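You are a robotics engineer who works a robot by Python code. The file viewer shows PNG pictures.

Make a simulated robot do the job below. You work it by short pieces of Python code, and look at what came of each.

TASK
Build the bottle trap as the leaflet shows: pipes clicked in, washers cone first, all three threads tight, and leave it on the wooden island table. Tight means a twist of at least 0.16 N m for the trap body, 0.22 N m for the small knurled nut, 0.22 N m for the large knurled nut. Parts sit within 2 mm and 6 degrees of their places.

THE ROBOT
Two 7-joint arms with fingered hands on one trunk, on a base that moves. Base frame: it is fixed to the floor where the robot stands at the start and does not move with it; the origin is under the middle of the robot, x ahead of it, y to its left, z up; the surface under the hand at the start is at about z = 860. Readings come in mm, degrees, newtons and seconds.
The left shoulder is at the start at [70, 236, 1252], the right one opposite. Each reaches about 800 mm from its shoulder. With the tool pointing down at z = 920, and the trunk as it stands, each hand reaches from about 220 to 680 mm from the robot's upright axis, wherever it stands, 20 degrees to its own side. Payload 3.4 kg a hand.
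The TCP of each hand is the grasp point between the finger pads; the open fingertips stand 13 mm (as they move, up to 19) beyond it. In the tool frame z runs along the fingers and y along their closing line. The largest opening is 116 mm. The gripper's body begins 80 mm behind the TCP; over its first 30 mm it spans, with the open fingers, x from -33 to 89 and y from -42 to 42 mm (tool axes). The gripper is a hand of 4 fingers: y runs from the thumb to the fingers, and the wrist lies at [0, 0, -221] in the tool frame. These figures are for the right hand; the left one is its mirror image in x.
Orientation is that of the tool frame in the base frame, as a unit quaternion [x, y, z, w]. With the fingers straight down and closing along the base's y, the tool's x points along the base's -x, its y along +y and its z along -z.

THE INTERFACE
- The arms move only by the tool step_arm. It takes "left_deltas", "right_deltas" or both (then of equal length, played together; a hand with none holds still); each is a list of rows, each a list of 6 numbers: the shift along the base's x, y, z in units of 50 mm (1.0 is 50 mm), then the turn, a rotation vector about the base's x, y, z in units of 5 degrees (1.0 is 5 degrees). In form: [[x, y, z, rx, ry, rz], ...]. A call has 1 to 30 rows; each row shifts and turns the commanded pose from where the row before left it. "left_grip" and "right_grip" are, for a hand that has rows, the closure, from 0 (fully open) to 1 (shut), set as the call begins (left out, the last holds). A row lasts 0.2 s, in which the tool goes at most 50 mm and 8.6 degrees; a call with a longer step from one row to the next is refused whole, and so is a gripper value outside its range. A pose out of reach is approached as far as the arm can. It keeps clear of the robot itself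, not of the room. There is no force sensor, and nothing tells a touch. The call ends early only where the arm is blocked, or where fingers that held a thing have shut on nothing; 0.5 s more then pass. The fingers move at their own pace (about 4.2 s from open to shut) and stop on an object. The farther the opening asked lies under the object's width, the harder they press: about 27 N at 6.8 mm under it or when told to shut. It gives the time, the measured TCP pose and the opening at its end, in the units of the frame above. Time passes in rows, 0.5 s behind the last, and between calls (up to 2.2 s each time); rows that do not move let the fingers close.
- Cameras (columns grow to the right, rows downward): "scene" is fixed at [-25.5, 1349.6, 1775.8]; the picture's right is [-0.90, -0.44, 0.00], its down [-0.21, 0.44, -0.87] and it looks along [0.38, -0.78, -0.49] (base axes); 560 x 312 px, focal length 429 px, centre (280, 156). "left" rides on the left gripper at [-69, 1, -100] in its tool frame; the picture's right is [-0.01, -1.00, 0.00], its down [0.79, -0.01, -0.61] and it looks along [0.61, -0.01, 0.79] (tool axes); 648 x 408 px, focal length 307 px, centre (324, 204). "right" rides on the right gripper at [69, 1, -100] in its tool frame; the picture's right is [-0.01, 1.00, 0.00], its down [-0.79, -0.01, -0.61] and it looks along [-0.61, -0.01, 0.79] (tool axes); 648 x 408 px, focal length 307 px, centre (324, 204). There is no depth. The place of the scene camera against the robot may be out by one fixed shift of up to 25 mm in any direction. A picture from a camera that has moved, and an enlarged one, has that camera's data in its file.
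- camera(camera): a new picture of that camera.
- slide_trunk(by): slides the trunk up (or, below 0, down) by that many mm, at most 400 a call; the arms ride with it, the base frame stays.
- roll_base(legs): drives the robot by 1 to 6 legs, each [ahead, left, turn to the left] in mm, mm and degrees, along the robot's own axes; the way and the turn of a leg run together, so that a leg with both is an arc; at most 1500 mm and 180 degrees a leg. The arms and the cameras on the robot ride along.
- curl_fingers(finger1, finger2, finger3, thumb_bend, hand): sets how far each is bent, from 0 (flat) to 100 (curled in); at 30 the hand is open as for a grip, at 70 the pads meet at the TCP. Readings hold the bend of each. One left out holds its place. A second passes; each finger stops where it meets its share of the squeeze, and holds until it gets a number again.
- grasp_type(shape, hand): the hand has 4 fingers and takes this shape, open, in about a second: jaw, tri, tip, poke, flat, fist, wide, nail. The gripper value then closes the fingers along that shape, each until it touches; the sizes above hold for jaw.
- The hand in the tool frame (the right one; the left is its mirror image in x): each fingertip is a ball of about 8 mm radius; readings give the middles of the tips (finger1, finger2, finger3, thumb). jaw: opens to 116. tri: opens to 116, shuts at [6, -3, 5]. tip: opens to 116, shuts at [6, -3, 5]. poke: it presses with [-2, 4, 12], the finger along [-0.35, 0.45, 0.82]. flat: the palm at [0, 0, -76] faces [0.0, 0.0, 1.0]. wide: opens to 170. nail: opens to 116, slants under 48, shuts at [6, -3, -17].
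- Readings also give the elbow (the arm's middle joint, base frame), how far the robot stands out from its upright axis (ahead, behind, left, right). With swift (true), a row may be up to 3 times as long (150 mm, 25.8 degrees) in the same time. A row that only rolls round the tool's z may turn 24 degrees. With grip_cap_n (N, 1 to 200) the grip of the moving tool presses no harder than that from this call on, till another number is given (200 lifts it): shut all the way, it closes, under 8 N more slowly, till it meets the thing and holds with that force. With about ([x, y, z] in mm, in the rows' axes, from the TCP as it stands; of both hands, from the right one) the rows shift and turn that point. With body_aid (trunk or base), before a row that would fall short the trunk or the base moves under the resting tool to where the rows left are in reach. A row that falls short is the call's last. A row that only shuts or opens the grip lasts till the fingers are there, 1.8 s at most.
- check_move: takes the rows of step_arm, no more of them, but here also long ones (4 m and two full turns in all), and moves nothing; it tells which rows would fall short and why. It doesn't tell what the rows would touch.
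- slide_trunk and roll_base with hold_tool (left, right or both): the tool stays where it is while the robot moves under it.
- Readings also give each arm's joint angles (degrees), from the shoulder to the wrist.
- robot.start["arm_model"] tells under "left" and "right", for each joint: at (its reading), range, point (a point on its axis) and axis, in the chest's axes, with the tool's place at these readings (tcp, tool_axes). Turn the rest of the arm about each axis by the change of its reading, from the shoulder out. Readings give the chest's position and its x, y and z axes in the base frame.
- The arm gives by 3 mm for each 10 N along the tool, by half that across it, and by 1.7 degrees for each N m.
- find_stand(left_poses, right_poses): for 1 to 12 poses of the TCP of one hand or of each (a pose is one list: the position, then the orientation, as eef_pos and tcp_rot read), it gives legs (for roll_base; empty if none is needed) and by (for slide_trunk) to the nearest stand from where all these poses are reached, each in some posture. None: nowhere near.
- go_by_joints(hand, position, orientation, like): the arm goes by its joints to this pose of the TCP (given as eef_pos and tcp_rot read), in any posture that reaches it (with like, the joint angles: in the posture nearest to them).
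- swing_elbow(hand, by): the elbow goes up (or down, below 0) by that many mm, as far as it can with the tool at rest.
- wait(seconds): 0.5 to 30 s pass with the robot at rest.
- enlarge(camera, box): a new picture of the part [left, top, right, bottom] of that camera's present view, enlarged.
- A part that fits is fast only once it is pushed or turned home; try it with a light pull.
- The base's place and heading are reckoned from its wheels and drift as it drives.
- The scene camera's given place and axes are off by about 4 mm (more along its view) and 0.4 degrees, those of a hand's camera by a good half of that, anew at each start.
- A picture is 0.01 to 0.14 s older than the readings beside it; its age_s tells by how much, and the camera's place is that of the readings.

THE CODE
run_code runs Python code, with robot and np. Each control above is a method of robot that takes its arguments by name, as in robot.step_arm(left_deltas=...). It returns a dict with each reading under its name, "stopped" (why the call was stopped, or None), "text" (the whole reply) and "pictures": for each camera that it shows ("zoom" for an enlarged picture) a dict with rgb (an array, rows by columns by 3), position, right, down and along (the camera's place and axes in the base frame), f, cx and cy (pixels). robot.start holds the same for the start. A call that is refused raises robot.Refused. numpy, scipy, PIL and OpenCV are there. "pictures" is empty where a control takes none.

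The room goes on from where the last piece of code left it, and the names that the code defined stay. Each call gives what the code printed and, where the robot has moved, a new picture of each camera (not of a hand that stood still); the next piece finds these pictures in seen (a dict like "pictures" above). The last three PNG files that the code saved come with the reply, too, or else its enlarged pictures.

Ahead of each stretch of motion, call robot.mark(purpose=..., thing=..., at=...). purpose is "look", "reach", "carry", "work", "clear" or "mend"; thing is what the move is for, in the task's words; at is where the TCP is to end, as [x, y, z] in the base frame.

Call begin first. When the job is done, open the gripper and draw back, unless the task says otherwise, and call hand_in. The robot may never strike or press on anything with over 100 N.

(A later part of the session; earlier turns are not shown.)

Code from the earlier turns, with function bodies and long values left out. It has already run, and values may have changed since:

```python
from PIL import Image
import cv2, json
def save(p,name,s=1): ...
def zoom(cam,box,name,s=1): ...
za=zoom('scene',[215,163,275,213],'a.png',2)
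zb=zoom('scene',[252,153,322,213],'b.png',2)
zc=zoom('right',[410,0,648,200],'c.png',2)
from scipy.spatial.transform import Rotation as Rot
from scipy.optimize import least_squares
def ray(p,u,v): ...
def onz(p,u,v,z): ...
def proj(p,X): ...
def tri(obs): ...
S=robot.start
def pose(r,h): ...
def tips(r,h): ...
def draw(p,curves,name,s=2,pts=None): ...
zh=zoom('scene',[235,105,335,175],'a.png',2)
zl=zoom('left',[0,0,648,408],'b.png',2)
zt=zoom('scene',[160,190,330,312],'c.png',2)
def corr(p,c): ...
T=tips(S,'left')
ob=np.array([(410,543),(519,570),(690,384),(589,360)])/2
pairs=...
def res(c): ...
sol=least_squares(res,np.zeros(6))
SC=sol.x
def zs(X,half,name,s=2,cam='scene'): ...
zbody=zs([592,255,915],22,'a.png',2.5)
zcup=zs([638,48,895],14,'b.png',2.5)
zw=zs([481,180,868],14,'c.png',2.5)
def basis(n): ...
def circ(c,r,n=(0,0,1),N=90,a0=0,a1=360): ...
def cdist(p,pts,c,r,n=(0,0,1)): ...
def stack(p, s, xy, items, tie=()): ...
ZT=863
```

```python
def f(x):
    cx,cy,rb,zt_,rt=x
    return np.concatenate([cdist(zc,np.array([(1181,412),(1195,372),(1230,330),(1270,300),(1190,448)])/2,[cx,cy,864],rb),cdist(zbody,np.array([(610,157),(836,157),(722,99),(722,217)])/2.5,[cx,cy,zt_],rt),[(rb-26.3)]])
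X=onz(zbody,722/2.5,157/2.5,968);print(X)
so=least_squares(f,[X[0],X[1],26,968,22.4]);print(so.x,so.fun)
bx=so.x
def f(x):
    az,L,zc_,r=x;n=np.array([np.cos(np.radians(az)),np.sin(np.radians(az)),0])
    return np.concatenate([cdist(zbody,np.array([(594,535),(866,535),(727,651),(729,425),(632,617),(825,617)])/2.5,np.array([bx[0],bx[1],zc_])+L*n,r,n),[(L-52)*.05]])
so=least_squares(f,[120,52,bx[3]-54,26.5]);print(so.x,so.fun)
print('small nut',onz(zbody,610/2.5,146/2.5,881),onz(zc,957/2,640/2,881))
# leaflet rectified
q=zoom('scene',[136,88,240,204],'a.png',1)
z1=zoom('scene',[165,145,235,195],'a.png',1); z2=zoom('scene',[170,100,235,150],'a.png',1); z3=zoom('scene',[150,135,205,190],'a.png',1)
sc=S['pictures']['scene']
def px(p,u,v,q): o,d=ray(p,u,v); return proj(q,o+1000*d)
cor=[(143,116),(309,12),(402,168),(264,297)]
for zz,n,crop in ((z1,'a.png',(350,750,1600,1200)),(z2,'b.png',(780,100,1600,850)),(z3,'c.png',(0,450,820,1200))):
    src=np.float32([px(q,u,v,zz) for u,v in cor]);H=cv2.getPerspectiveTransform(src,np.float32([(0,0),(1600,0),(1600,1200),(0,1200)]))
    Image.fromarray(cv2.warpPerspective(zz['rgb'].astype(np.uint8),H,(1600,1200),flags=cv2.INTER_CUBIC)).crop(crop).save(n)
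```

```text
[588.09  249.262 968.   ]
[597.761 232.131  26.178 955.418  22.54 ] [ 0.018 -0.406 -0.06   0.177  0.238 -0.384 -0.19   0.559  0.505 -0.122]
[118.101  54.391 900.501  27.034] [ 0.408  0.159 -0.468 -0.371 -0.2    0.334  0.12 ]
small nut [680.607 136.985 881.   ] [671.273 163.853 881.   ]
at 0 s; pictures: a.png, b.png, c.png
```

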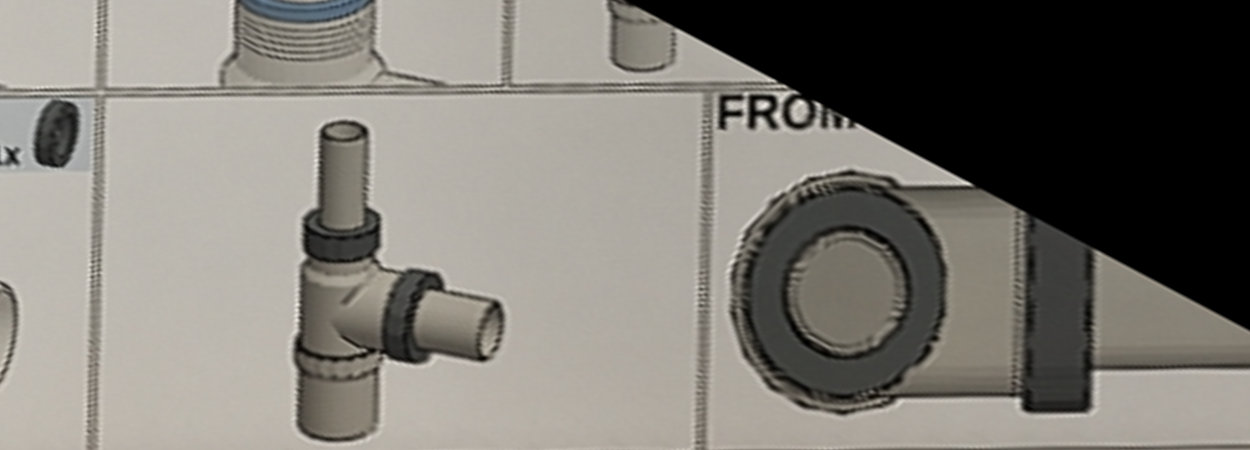

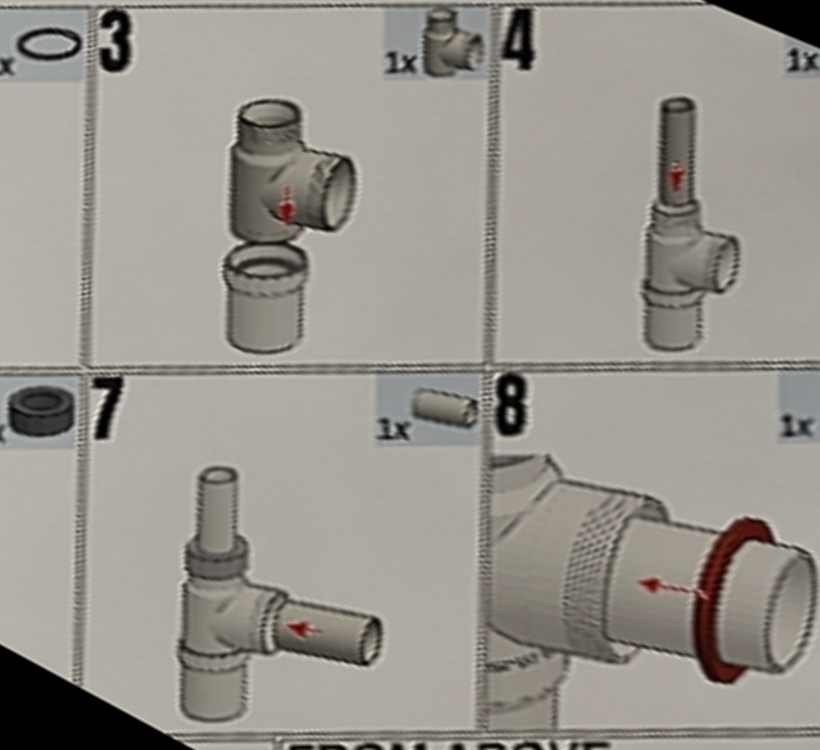

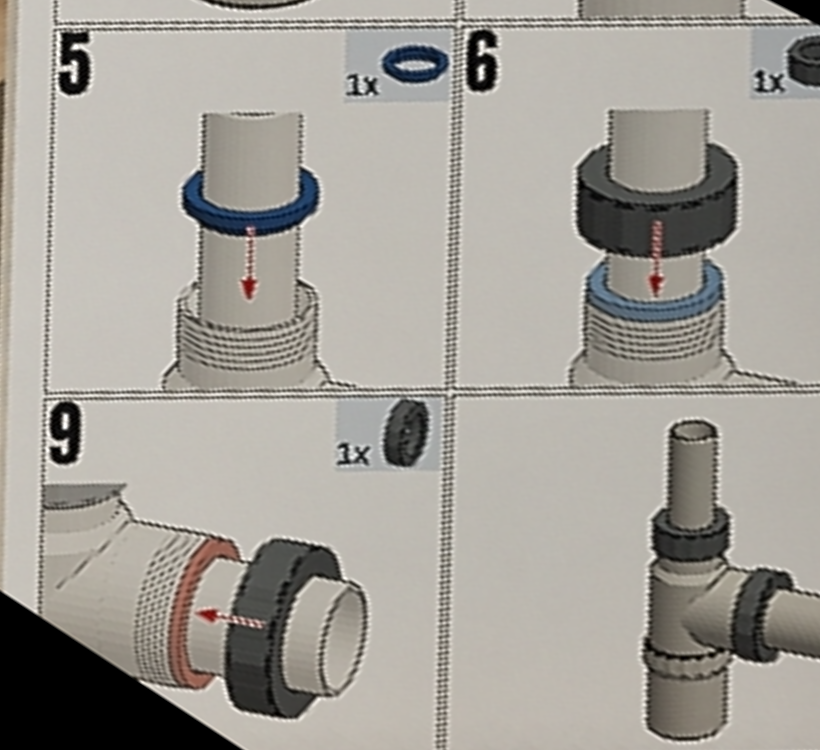

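```python
zq=corr(zoom('scene',[280,222,440,312],'a.png',2),SC)
R0=Rot.from_quat([0,1,0,0])
def down(psi): return Rot.from_euler('z',psi,degrees=True)*R0
# holder: z=-Y, camera(-x) up
RH=Rot.from_matrix(np.array([[0,0,-1],[1,0,0],[0,-1,0]],float).T); print(np.linalg.det(RH.as_matrix()),RH.as_matrix())
RW=Rot.from_euler('x',90,degrees=True)*down(0); print(RW.as_matrix())
P=lambda p,R:list(map(float,p))+list(map(float,R.as_quat()))
print(robot.find_stand(left_poses=[P([500,450,946],RH),P([500,450,1000],RH)],right_poses=[P([637,48,915],down(0)),P([680,137,877],down(180)),P([664,306,950],down(180)),P([500,450,1130],down(180)),P([500,450,1000],down(300)),P([478,220,877],down(90)),P([500,270,980],RW),P([500,390,980],RW)]))
print(S['chest position'],S['stands out'])
```

```text
1.0 [[ 0.  1.  0.]
 [ 0.  0. -1.]
 [-1.  0.  0.]]
[[-1.  0.  0.]
 [ 0.  0.  1.]
 [ 0.  1. -0.]]
{'stopped': None, 'text': 'legs: [[75.0, 375.0, 0.0], [0.0, 0.0, 15.0]]\nby: -100.0', 'legs': [[75.0, 375.0, 0.0], [0.0, 0.0, 15.0]], 'by': -100.0, 'pictures': {}}
[3.8, 0.3, 1250.9] [604.0, 263.0, 555.0, 398.0]
at 0 s; pictures: scene, a.png
```

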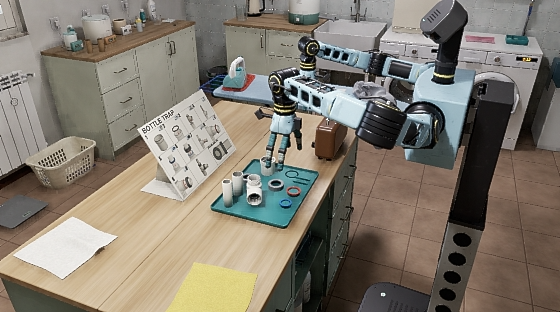

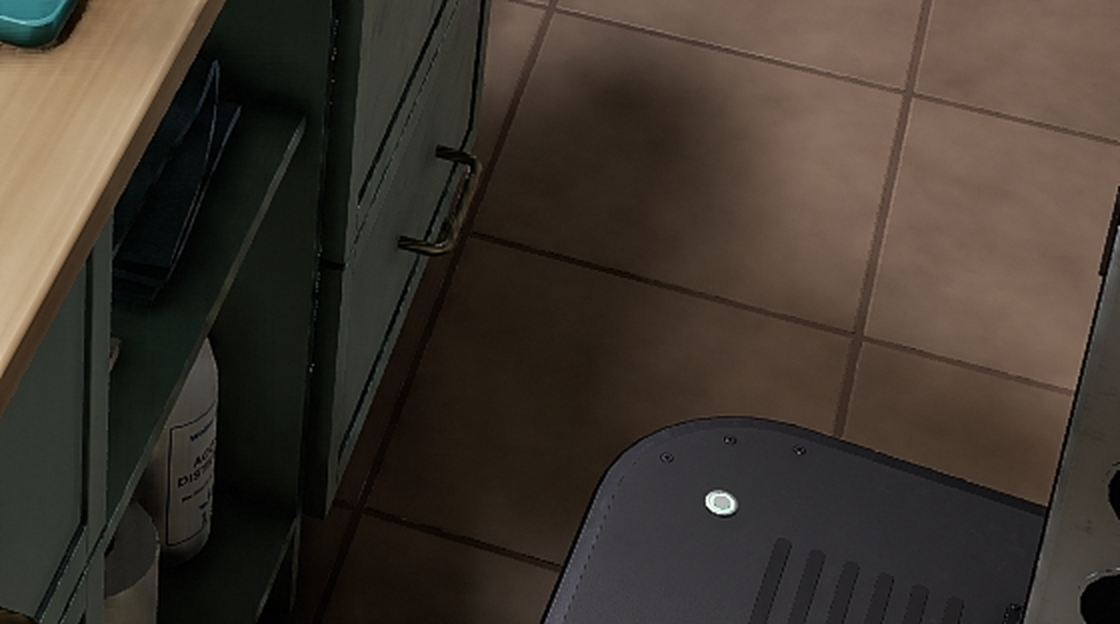

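```python
X,e=tri([(zq,721/2,502/2),(zl,471,100)]);print(X,e,'front',onz(zq,560/2,585/2,X[2]-10),'side',onz(zq,450,230,X[2]-10))
AM=S['arm_model']
def fk(h,q):
    m=AM[h];R=np.eye(3);t=np.zeros(3);pts=[]
    for i in range(7):
        p=np.array(m['point'][i]);pts.append(R@p+t)
        Ri=Rot.from_rotvec(np.radians(q[i]-m['at'][i])*np.array(m['axis'][i])/np.linalg.norm(m['axis'][i])).as_matrix()
        t=t+R@(p-Ri@p);R=R@Ri
    return R@np.array(m['tcp'])+t,Rot.from_matrix(R@np.array(m['tool_axes']).T),np.array(pts)
def ik(h,p,R,q0,chest,hd=0):
    Rc=Rot.from_euler('z',hd,degrees=True);pl=Rc.inv().apply(np.array(p,float)-chest);Rl=Rc.inv()*R
    lo,hi=np.array(AM[h]['range']).T;q0=np.clip(q0,lo+.1,hi-.1)
    def f(q):
        a,b,_=fk(h,q);return np.concatenate([a-pl,np.degrees((b*Rl.inv()).as_rotvec())*3,(q-q0)*np.array([1,1,1,1,1,1,.1])*.02])
    so=least_squares(f,q0,bounds=(lo,hi));return so.x,np.linalg.norm(so.fun[:6]),Rc.apply(fk(h,so.x)[2][3])+chest
np.set_printoptions(precision=1,suppress=True,linewidth=150)
ch=np.array([85,375,1180.]);hd=4
q=np.array(S['right_joint angles'])
for p,R in [([637,48,915],down(0)),([500,450,975],down(0)),([544,19,872],down(0)),([598,232,947],down(180)),([500,450,1050],down(180)),([680,137,877],down(180)),([664,306,950],down(180)),([500,450,1110],down(180)),([478,220,877],down(90)),([483,140,877],down(0)),([500,270,980],RW),([500,390,980],RW)]:
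    q,e,el=ik('right',p,R,q,ch,hd);print(p,q,round(e,1),el)
q=np.array(S['left_joint angles'])
from scipy.spatial.transform import Slerp
sl=Slerp([0,1],Rot.concatenate([down(4),RH]))
for t in np.linspace(0,1,6):
    p=np.array([467,776,1093])*(1-t)+t*np.array([500,450,946]);q,e,el=ik('left',p,sl(t),q,ch,hd);print(p,q,round(e,1),el)
```

```text
[ 137.393 -123.516  235.825] [0.44595424946884504, 0.4459542494688972] front [216.522 -18.293 225.825] side [  37.564 -221.816  225.825]
[637, 48, 915] [  70.1   56.   -69.1   79.5 -101.5   92.2  115.3] 0.0 [ 350.7  -56.5 1130.4]
[500, 450, 975] [  72.7    4.7  -68.9   88.9 -108.4  108.4  172. ] 0.0 [ 432.7  165.8 1109. ]
[544, 19, 872] [ 58.   75.6 -68.7 102.8 -99.7  82.3 120.4] 0.0 [ 271.  -108.7 1139.1]
[598, 232, 947] [  68.2   37.9  -63.3   93.    73.3 -103.3  143.1] 0.0 [ 397.6   10.8 1106.4]
[500, 450, 1050] [107.1   7.6 -93.   86.  107.1 -90.6 172. ] 0.1 [ 430.9  153.4 1260.1]
[680, 137, 877] [  90.1   37.6 -106.8   64.6   97.4  -75.1  120. ] 0.0 [ 411.    14.4 1172.7]
[664, 306, 950] [  96.    18.3 -102.7   63.   100.1  -83.2  137.5] 0.0 [ 439.1  102.6 1202.5]
[500, 450, 1110] [112.    6.3 -88.8  80.8 111.3 -96.9 170. ] 0.0 [ 421.9  159.2 1284.5]
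[478, 220, 877] [ 113.1   47.6 -147.    98.4  145.6  -49.3  172. ] 122.8 [ 370.3  -34.9 1235.2]
[483, 140, 877] [  90.8  100.5 -147.   144.   164.    42.5  172. ] 158.3 [ 152.6 -130.5 1155.2]
[500, 270, 980] [  97.9  116.7 -147.   144.   164.   -22.4  172. ] 227.9 [  80.9 -115.  1140.7]
[500, 390, 980] [ 100.9  102.1 -147.   144.   164.   -19.2  172. ] 257.6 [ 149.9 -129.6 1148.1]
[ 467.  776. 1093.] [-14.5 115.   24.4 106.2 115.7 -91.  114.9] 0.0 [ 174.4  860.  1296.9]
[ 473.6  710.8 1063.6] [-10.8  96.7  24.8 119.4 110.1 -80.6 107.8] 0.0 [ 149.7  885.9 1219.1]
[ 480.2  645.6 1034.2] [-14.3  81.2  22.8 126.7 107.1 -67.4  91.8] 0.0 [ 134.1  886.6 1144.6]
[ 486.8  580.4 1004.8] [ -6.1  67.3   4.  125.6 109.4 -57.2  65.9] 0.0 [ 134.9  867.8 1074.8]
[493.4 515.2 975.4] [  2.7  48.7 -11.9 114.5 115.1 -59.9  34.4] 0.0 [157.9 818.  997.6]
[500. 450. 946.] [ 12.9  31.  -23.6  93.5 122.4 -72.    3.5] 0.0 [205.5 750.3 952.4]
at 0 s; pictures: none, as the robot has not moved
```

```python
robot.mark(purpose='reach',thing='cup of the bottle trap',at=[637,268,1118])
r=robot.roll_base(legs=[[82,400,0]]);print(r['text'])
```

```text
time: 3.2
left_eef_pos: [505.0, 775.6, 1163.0]
left_tcp_rot: [0.007, 1.0, 0.0, 0.0]
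left_finger_gap: 115.9
left_shape: jaw
left_bend: [30.0, 30.0, 30.0, 30.0]
left_fingertips: [[-19.4, 65.9, 4.1], [18.6, 66.2, 4.5], [18.9, -66.5, 5.5], [-19.0, -66.6, 4.6]]
left_joint angles: [-13.2, 114.3, 24.2, 107.3, 115.4, -91.6, 115.6]
left_elbow: [219.6, 885.4, 1365.6]
right_eef_pos: [638.1, 265.5, 1117.3]
right_tcp_rot: [0.009, 1.0, -0.001, -0.001]
right_finger_gap: 115.9
right_shape: jaw
right_bend: [30.0, 30.0, 30.0, 30.0]
right_fingertips: [[19.3, 66.5, 4.3], [-19.7, 66.0, 4.6], [-18.6, -66.2, 5.2], [19.3, -65.4, 4.2]]
right_joint angles: [86.6, 24.0, -67.8, 72.7, -99.7, 108.8, 136.5]
right_elbow: [409.0, 77.4, 1245.6]
trunk travel left (down, up): [-758.0, 182.0]
robot x, y, heading: [85.0, 411.1, -0.9]
stands out: [604.0, 263.0, 556.0, 397.0]
chest position: [90.5, 408.9, 1251.7]
chest axes: [[0.9998, -0.0171, -0.0031], [0.0171, 0.9999, -0.0016], [0.0032, 0.0016, 1.0]]
at 3 s; pictures: scene, right, left
```

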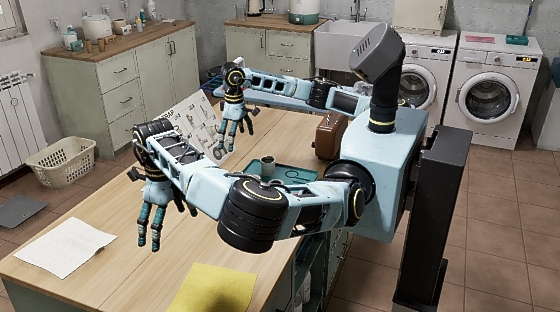

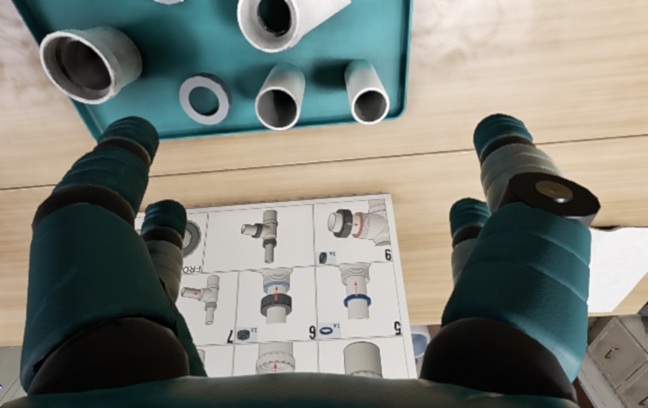

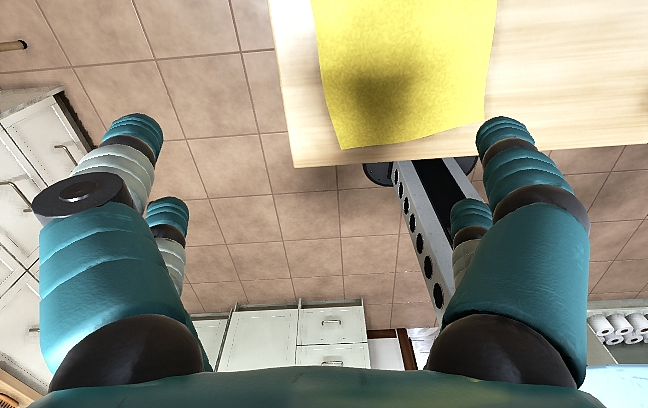

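```python
np.set_printoptions(precision=2,suppress=True,linewidth=150)
r_stand=r
v1=zoom('right',[20,0,240,138],'a.png',2)
v2=zoom('right',[200,0,420,138],'b.png',2)
v3=zoom('right',[170,190,420,345],'c.png',2)
print({k:(v.tolist() if hasattr(v,'tolist') else v) for k,v in v1.items() if k!='rgb'})
for rr,pp,h in ((S,S['pictures']['right'],'right'),(r,v1,'right'),(S,S['pictures']['left'],'left'),(r,seen['left'],'left')):
    p,R=pose(rr,h);print(R.inv().apply(pp['position']-p),[R.inv().apply(pp[k]).round(4).tolist() for k in ('right','down','along')])
```

```text
{'position': [568.6, 269.9, 1216.8], 'right': [0.0273, 0.9996, -0.0026], 'down': [0.7956, -0.0202, 0.6054], 'along': [0.6051, -0.0185, -0.7959], 'f': 903.7, 'cx': 895.4, 'cy': 600.9, 'age_s': 0.027}
[ 67.8   0.7 -99.8] [[-0.0094, 0.9999, 0.0008], [-0.7945, -0.007, -0.6072], [-0.6071, -0.0063, 0.7946]]
[ 69.76   2.95 -99.37] [[-0.0093, 0.9999, 0.0006], [-0.7946, -0.0071, -0.607], [-0.6069, -0.006, 0.7947]]
[ -69.5     0.9  -100.26] [[-0.009, -1.0, -0.0024], [0.7928, -0.0057, -0.6095], [0.6094, -0.0073, 0.7929]]
[ -68.18    1.65 -100.8 ] [[-0.008, -1.0, -0.0037], [0.794, -0.004, -0.6078], [0.6078, -0.0078, 0.7941]]
at 3 s; pictures: a.png, b.png, c.png
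```

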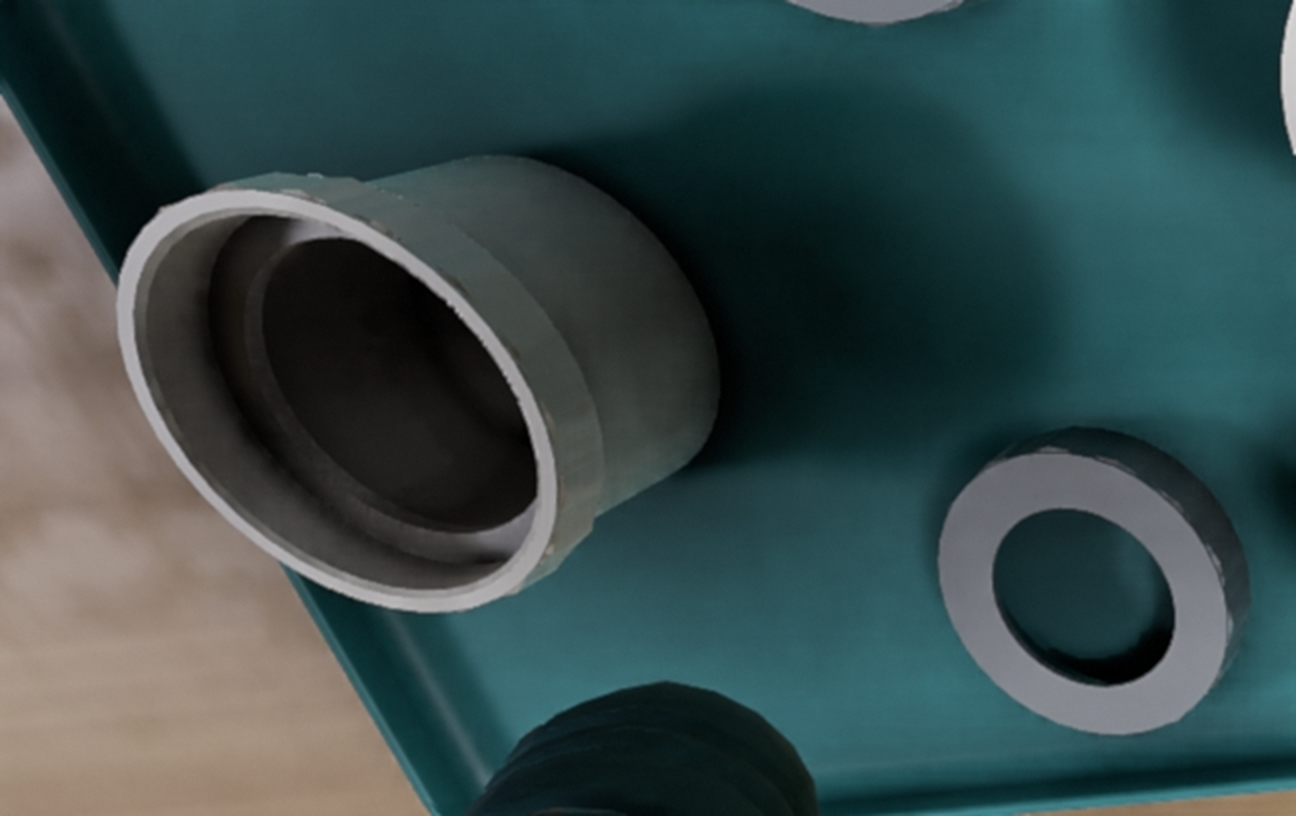

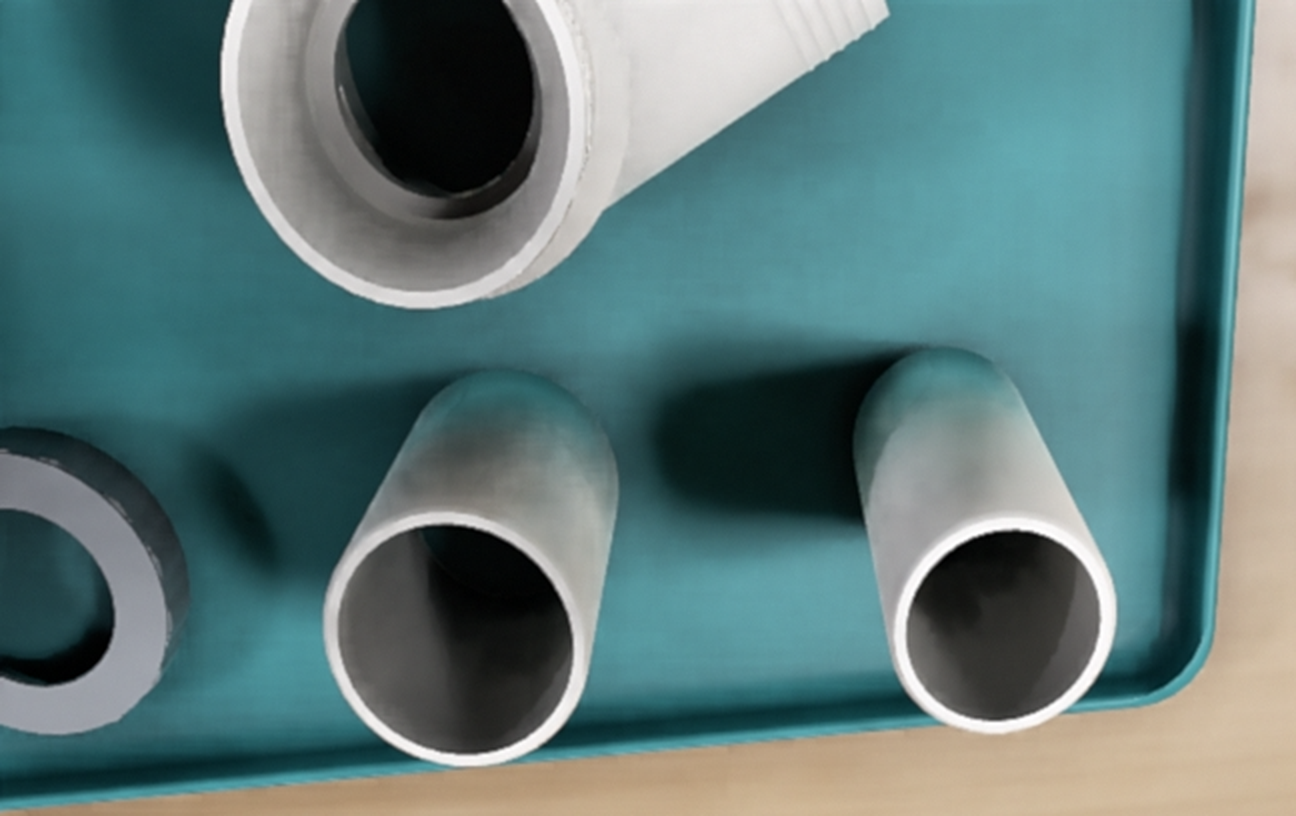

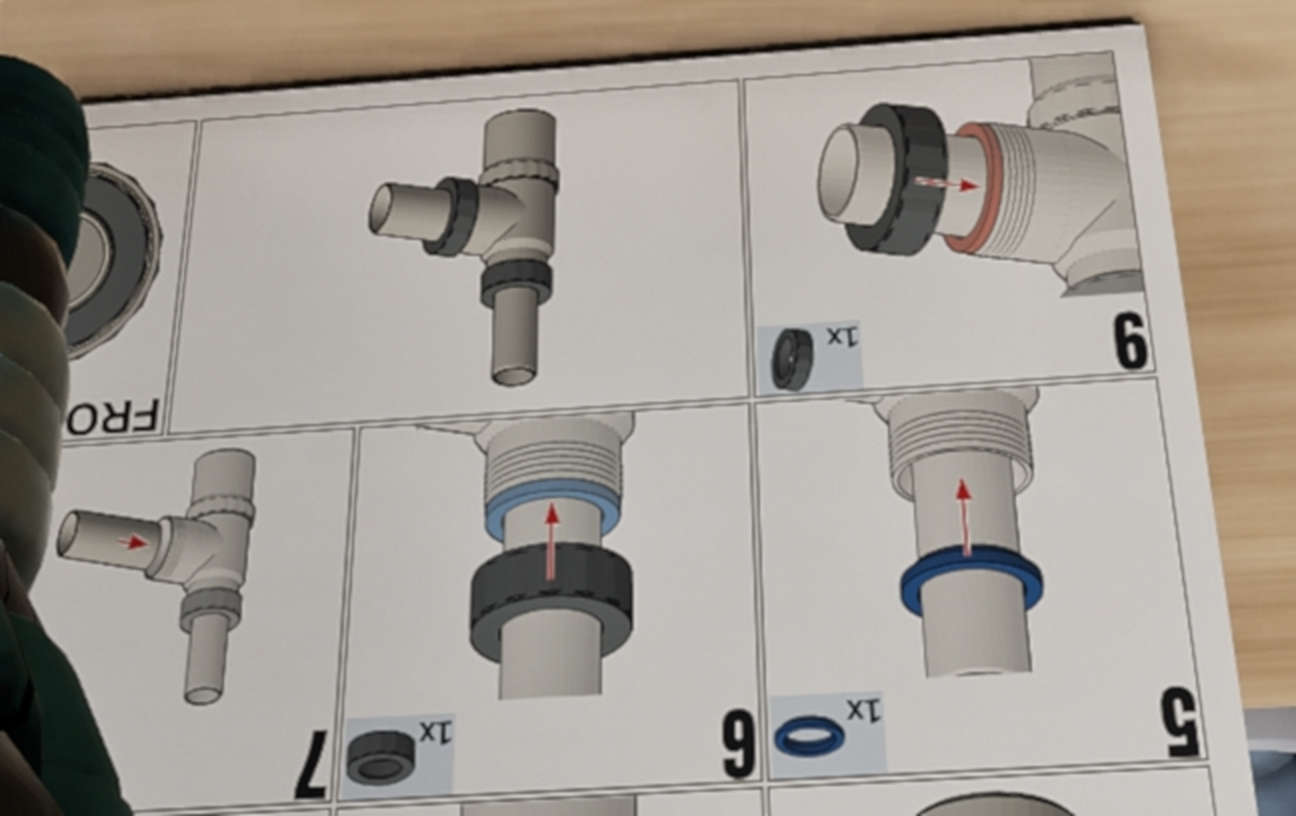

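```python
from scipy.ndimage import map_coordinates, gaussian_filter
def chan(p,mode):
    im=p['rgb'].astype(float)
    if mode=='g': return im.mean(2)
    if mode=='r': return im[...,0]
    if mode=='b': return im[...,2]
    if mode=='blue': return im[...,2]-im[...,1]
    if mode=='red': return im[...,0]-im[...,1]
def edges(p,c,r,n,pol,w,mode='g',N=120,a0=0,a1=360,thr=2.0):
    g=gaussian_filter(chan(p,mode),0.8)
    uv=proj(p,circ(c,r,n,N,a0,a1));t=proj(p,circ(c,r,n,N,a0+.5,a1+.5))-uv
    nn=np.stack([t[:,1],-t[:,0]],1);nn/=np.linalg.norm(nn,axis=1)[:,None]
    out=proj(p,circ(c,r+.5,n,N,a0,a1))-uv;nn*=np.sign((nn*out).sum(1))[:,None]
    s=np.arange(-w,w+.01,.25);Q=uv[:,None]+s[None,:,None]*nn[:,None]
    val=map_coordinates(g,[Q[...,1]-.5,Q[...,0]-.5],order=3,mode='nearest')
    d=-np.gradient(val,.25,axis=1);d=np.abs(d) if pol==0 else d*pol
    i=d.argmax(1);k=np.arange(N);pts=Q[k,i];H,W=g.shape
    ok=(d[k,i]>thr)&(i>0)&(i<len(s)-1)&(pts[:,0]>2)&(pts[:,0]<W-2)&(pts[:,1]>2)&(pts[:,1]<H-2)
    return pts[ok]
def fitc(p,c,rs,n=(0,0,1),free='xyz',freer=False,ws=(8,4,2.5),name=None,tilt=False,q=False):
    # rs: (radius,axial offset,polarity,mode[,a0,a1])
    c=np.array(c,float);n=np.array(n,float);R=np.array([x[0] for x in rs],float)
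    B=np.array([np.eye(3)['xyz'.index(k)] for k in free]) if isinstance(free,str) else np.array(free,float)
    for w in ws:
        E=[edges(p,c+x[1]*n,R[i],n,x[2],w,x[3],120,*(x[4:6])) for i,x in enumerate(rs)]
        a,b=basis(n);nb=len(B)
        def un(x):
            n2=n+(x[nb]*a+x[nb+1]*b)*.02*tilt;n2=n2/np.linalg.norm(n2)
            return c+x[:nb]@B,n2,R+x[nb+2:]*freer
        def f(x):
            c2,n2,R2=un(x);return np.concatenate([cdist(p,E[i],c2+rs[i][1]*n2,R2[i],n2) for i in range(len(rs)) if len(E[i])]+[x*1e-3])
        so=least_squares(f,np.zeros(nb+2+len(rs)),loss='cauchy',f_scale=max(.5,w/5),diff_step=None,x_scale=1.0)
        c,n,R=un(so.x)
    if not q: print('c',c,'r',R,('n',n.round(3).tolist()) if tilt else '','pts',[len(e) for e in E],'med',np.median(np.abs(so.fun)).round(2))
    if name: draw(p,[circ(c+x[1]*n,R[i],n,60) for i,x in enumerate(rs)],name,2,np.concatenate(E))
    return dict(c=c,n=n,R=R,E=E,p=p)
f_cup=fitc(v1,onz(v1,340/2,412/2,923),[(30.3,0,1,'r'),(27.7,0,-1,'r')],free='xy',freer=True,name='a.png')
f_sn=fitc(v1,onz(v1,1084/2,597/2,880.5),[(26.5,0,1,'r'),(16.6,0,-1,'r')],free='xy',freer=True)
f_p2=fitc(v2,onz(v2,456/2,640/2,948),[(20,0,1,'r'),(18,0,-1,'r')],free='xy',freer=True)
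f_p1=fitc(v2,onz(v2,1004/2,626/2,963),[(16,0,1,'r'),(14,0,-1,'r')],free='xy',freer=True)
f_bd=fitc(v2,onz(v2,404/2,110/2,955),[(22.3,0,1,'r'),(20.5,0,-1,'r')],free='xy',freer=True,name='b.png')
print(onz(v2,889/2,14/2,900.5))
```

```text
c [634.42  44.62 923.  ] r [30.48 28.12]  pts [118, 97] med 0.27
c [679.84 134.03 880.5 ] r [26.3 16.6]  pts [111, 120] med 0.02
c [665.9  224.93 948.  ] r [19.61 17.75]  pts [114, 120] med 0.23
c [660.32 305.51 963.  ] r [15.54 13.72]  pts [115, 120] med 0.19
c [595.62 227.78 955.  ] r [22.54 20.58]  pts [77, 82] med 0.05
[591.02 291.75 900.5 ]
at 3 s; pictures: a.png, b.png
```

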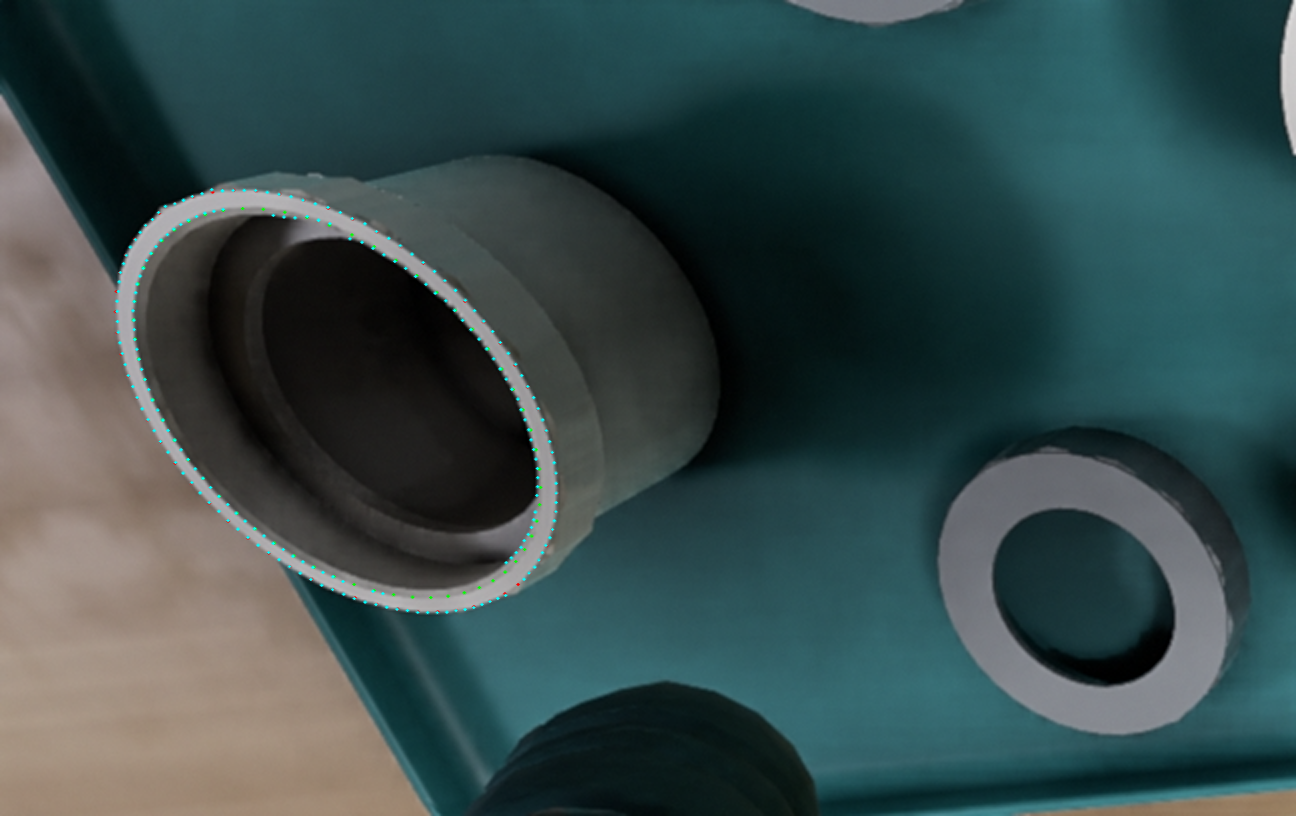

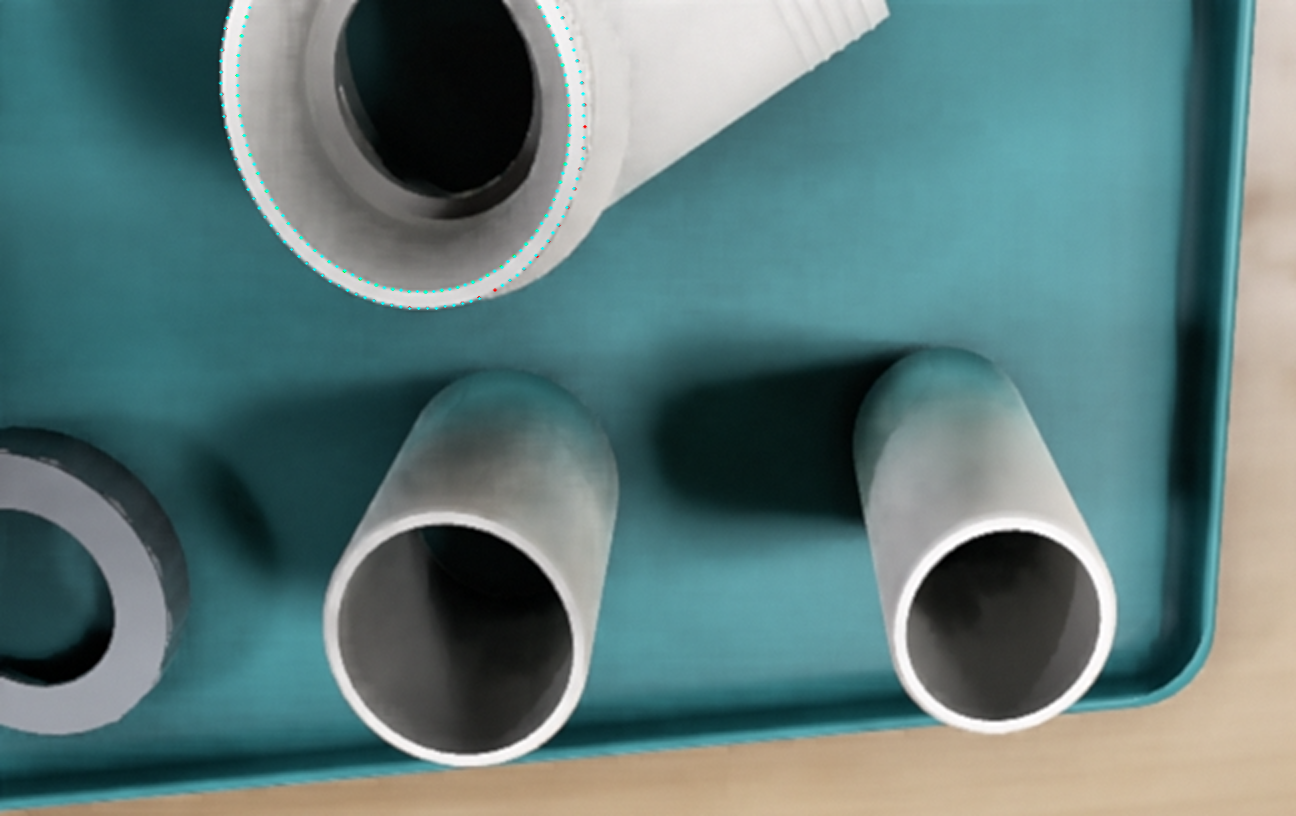

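```python
CMD={h:pose(r_stand,h) for h in ('left','right')}
LOG=[];last=r_stand
def plan(h,wps,v=40,w=8.3,sm=1.5):
    ps=[CMD[h][0]];Rs=[CMD[h][1]];ts=[0.]
    for wp in wps:
        p=np.array(wp[0],float) if wp[0] is not None else ps[-1];R=wp[1] if wp[1] is not None else Rs[-1];vv=wp[2] if len(wp)>2 else v
        ts.append(ts[-1]+max(np.linalg.norm(p-ps[-1])/vv,np.degrees((R*Rs[-1].inv()).magnitude())/w,1e-3));ps.append(p);Rs.append(R)
    T=ts[-1];ps=np.array(ps);sl=Slerp(ts,Rot.concatenate(Rs));sm=min(sm,T*.6);n=int(np.ceil(T+sm-1e-6))
    rows=[];pp,RR=CMD[h]
    for i in range(1,n+1):
        t=np.clip(i*(T+sm)/n-np.linspace(0,sm,15),0,T)
        if i==n:t[:]=T
        p=np.array([np.interp(t,ts,ps[:,k]).mean() for k in range(3)]);R=sl(t).mean()
        rows.append([*((p-pp)/50),*(np.degrees((R*RR.inv()).as_rotvec())/5)]);pp,RR=p,R
    return [[float(x) for x in q] for q in rows]
def fkpose(r,h):
    p,R,_=fk(h,r[h+'_joint angles']);C=Rot.from_matrix(np.array(r['chest axes']).T);return np.array(r['chest position'])+C.apply(p),C*R
def rep(r,hs=('left','right')):
    print('t',r['time'],'stopped:',r['stopped'])
    for h in hs:
        p,R=pose(r,h);print(h,'pos',p,'err',p-CMD[h][0],'rot err',np.degrees((R*CMD[h][1].inv()).as_rotvec()),'gap',r[h+'_finger_gap'],'q',np.round(r[h+'_joint angles']).astype(int).tolist())
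def run(rows,gap={},quiet=False,**kw):
    global last
    n=max(len(x) for x in rows.values());rows={h:x+[[0.]*6]*(n-len(x)) for h,x in rows.items()}
    for k in range(0,n,30):
        a={h+'_deltas':x[k:k+30] for h,x in rows.items()}
        if k==0:
            for h,g in gap.items(): a[h+'_grip']=float(np.clip(1-g/116,0,1))
        r=robot.step_arm(**a,**kw)
        for h,x in rows.items():
            p,R=CMD[h]
            for q in x[k:k+30]: p=p+np.array(q[:3])*50;R=Rot.from_rotvec(np.radians(np.array(q[3:])*5))*R
            CMD[h]=(p,R)
        LOG.append((dict(CMD),r));last=r
        if r['stopped']: print(r['text']);break
    if not quiet: rep(r,tuple(rows))
    if r['stopped']: raise RuntimeError('stopped: '+str(r['stopped']))
    return r
def go(h,wps,gap=None,v=40,w=8.3,sm=1.5,**kw): return run({h:plan(h,wps,v,w,sm)},{} if gap is None else {h:gap},**kw)
def grip(h,gap,n=1,**kw): return run({h:[[0.]*6]*n},{h:gap},**kw)
HP=np.array([490,425,948.])
rows={'left':plan('left',[(HP,RH)]),'right':plan('right',[([634,90,1050],down(45)),([634.5,44.5,975],down(65))],v=30)}
print(robot.check_move(left_deltas=rows['left'])['text']);print(robot.check_move(right_deltas=rows['right'])['text'])
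robot.mark(purpose='reach',thing='cup of the bottle trap',at=[634,45,915])
r=run(rows,{'right':88,'left':88});print(r['text'])
v4=zoom('right',[164,20,484,222],'a.png',2)
```

```text
every row is in reach
left fingertips at the last pose, as now bent (base frame): [[554.0, 418.0, 969.0], [554.0, 418.0, 931.0], [422.0, 418.0, 931.0], [422.0, 418.0, 969.0]]
every row is in reach
right fingertips at the last pose, as now bent (base frame): [[565.0, 54.0, 971.0], [581.0, 89.0, 971.0], [701.0, 33.0, 971.0], [685.0, -2.0, 971.0]]
t 7.7 stopped: None
left pos [488.9 424.4 948.2] err [-1.1 -0.6  0.2] rot err [0.23 0.23 0.  ] gap 88.5 q [2, 22, -19, 91, 112, -71, -4]
right pos [633.9  42.  974.2] err [-0.6 -2.5 -0.8] rot err [ 0.25  0.03 -0.16] gap 87.9 q [76, 52, -79, 73, -98, 88, 44]
time: 7.7
left_eef_pos: [488.9, 424.4, 948.2]
left_tcp_rot: [0.5, 0.502, -0.5, 0.498]
left_finger_gap: 88.5
left_shape: jaw
left_bend: [40.0, 40.0, 40.0, 39.0]
left_fingertips: [[-19.2, 53.1, 4.9], [19.3, 52.0, 5.0], [19.2, -52.3, 5.5], [-19.5, -52.1, 5.2]]
left_joint angles: [2.0, 21.5, -18.6, 91.4, 112.0, -71.4, -3.6]
left_elbow: [198.2, 731.0, 994.8]
right_eef_pos: [633.9, 42.0, 974.2]
right_tcp_rot: [-0.536, 0.844, 0.002, 0.001]
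right_finger_gap: 87.9
right_shape: jaw
right_bend: [40.0, 40.0, 40.0, 39.0]
right_fingertips: [[19.3, 52.2, 4.5], [-19.0, 51.7, 5.2], [-18.6, -51.5, 4.9], [19.6, -51.9, 5.2]]
right_joint angles: [76.5, 52.0, -78.7, 73.1, -97.9, 88.0, 44.5]
right_elbow: [337.0, -34.1, 1216.4]
left joints allow a turn about the tool's z of: [170.0, -200.0]
right joints allow a turn about the tool's z of: [130.0, -210.0]
trunk travel left (down, up): [-758.0, 182.0]
robot x, y, heading: [85.0, 411.1, -0.9]
stands out: [628.0, 263.0, 395.0, 501.0]
chest position: [89.5, 407.1, 1251.0]
chest axes: [[0.9998, -0.0172, -0.0025], [0.0172, 0.9999, 0.0006], [0.0025, -0.0006, 1.0]]
at 8 s; pictures: scene, right, left, a.png
```

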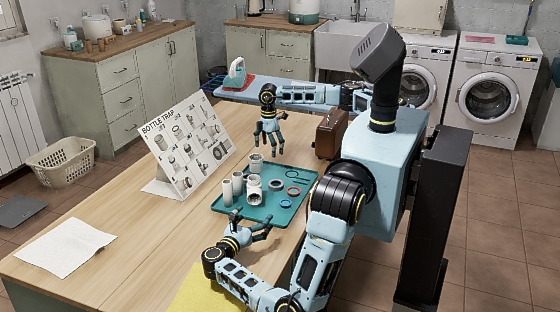

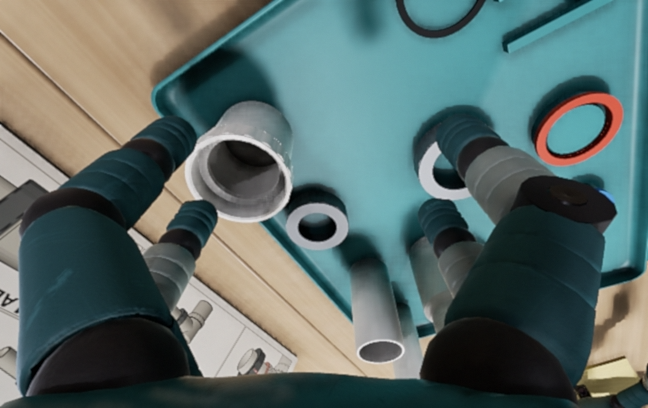

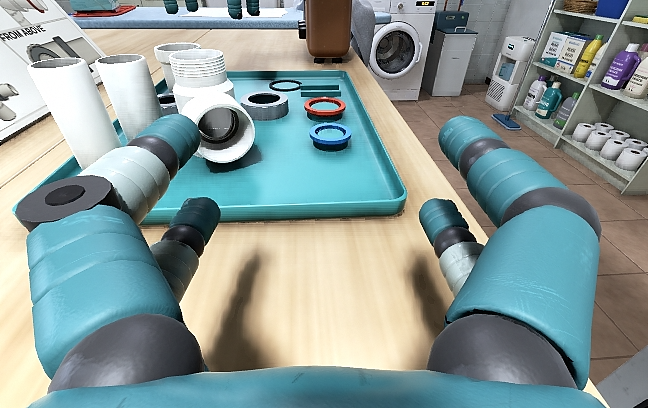

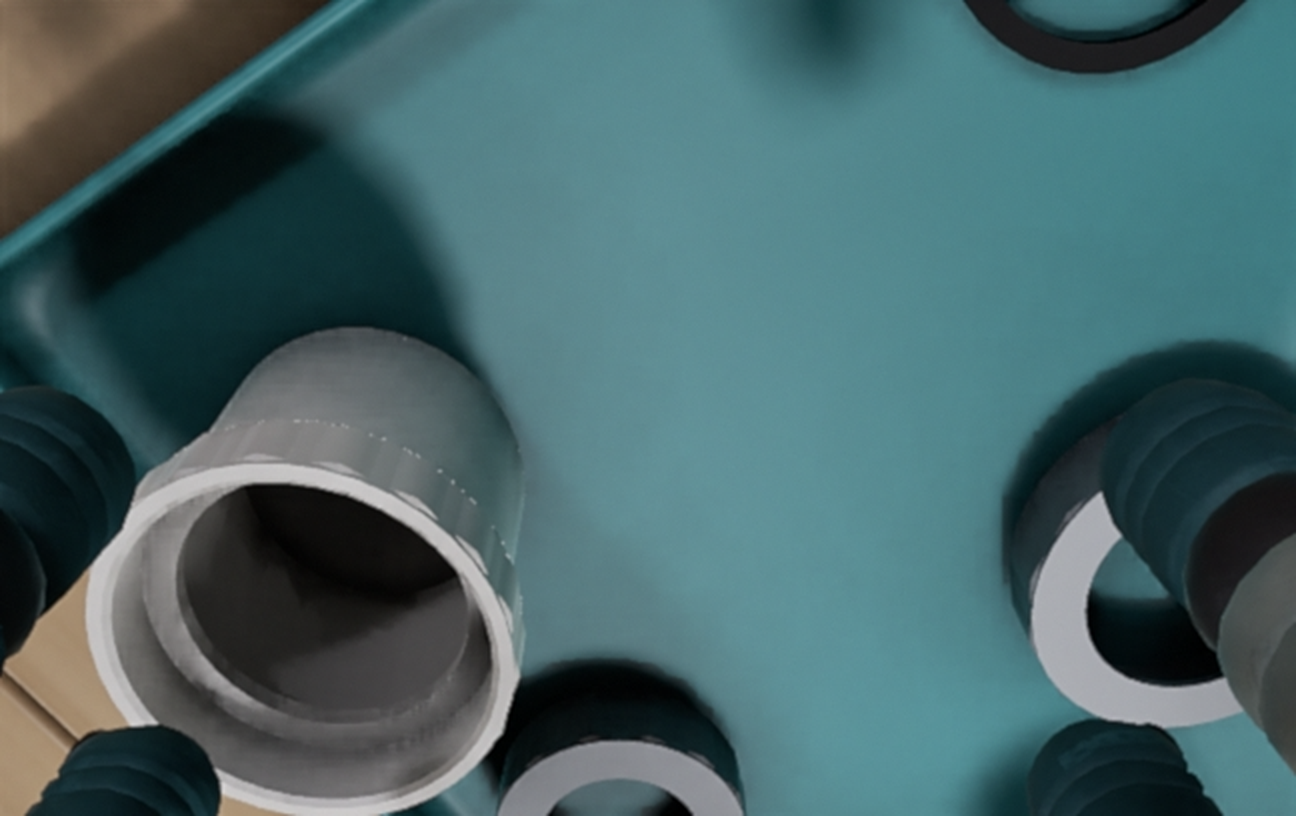

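```python
v4=zoom('right',[140,90,400,254],'a.png',2);v4f=seen['right']
f=fitc(v4,onz(v4f,239,179,923),[(30.5,0,1,'r'),(28.1,0,-1,'r')],free='xyz',name='a.png',tilt=True);f_cup2=f
f=fitc(v4,onz(v4f,317,224,880.5),[(26.3,0,1,'r'),(16.6,0,-1,'r')],free='xyz');f_sn2=f
f=fitc(v4f,onz(v4f,381,351,948),[(19.6,0,1,'r'),(17.75,0,-1,'r')],free='xy',ws=(3,2,1.5))
v5=zoom('right',[500,70,648,180],'b.png',2)
f_red2=fitc(v5,onz(v4f,580,129,876.5),[(26.3,0,1,'red'),(20.5,0,-1,'red')],free='xy',freer=True,name='b.png')
z5=corr(zoom('scene',[205,145,325,235],'c.png',2),SC)
```

```text
c [691.73  50.12 923.5 ] r [30.5 28.1] ('n', [0.001, 0.009, 1.0]) pts [51, 67] med 0.61
c [684.14 135.65 882.49] r [26.3 16.6]  pts [120, 120] med 0.24
c [671.43 230.7  948.  ] r [19.6  17.75]  pts [106, 120] med 0.3
c [483.38 139.57 876.5 ] r [26.75 20.82]  pts [120, 120] med 0.27
at 8 s; pictures: a.png, b.png, c.png
```

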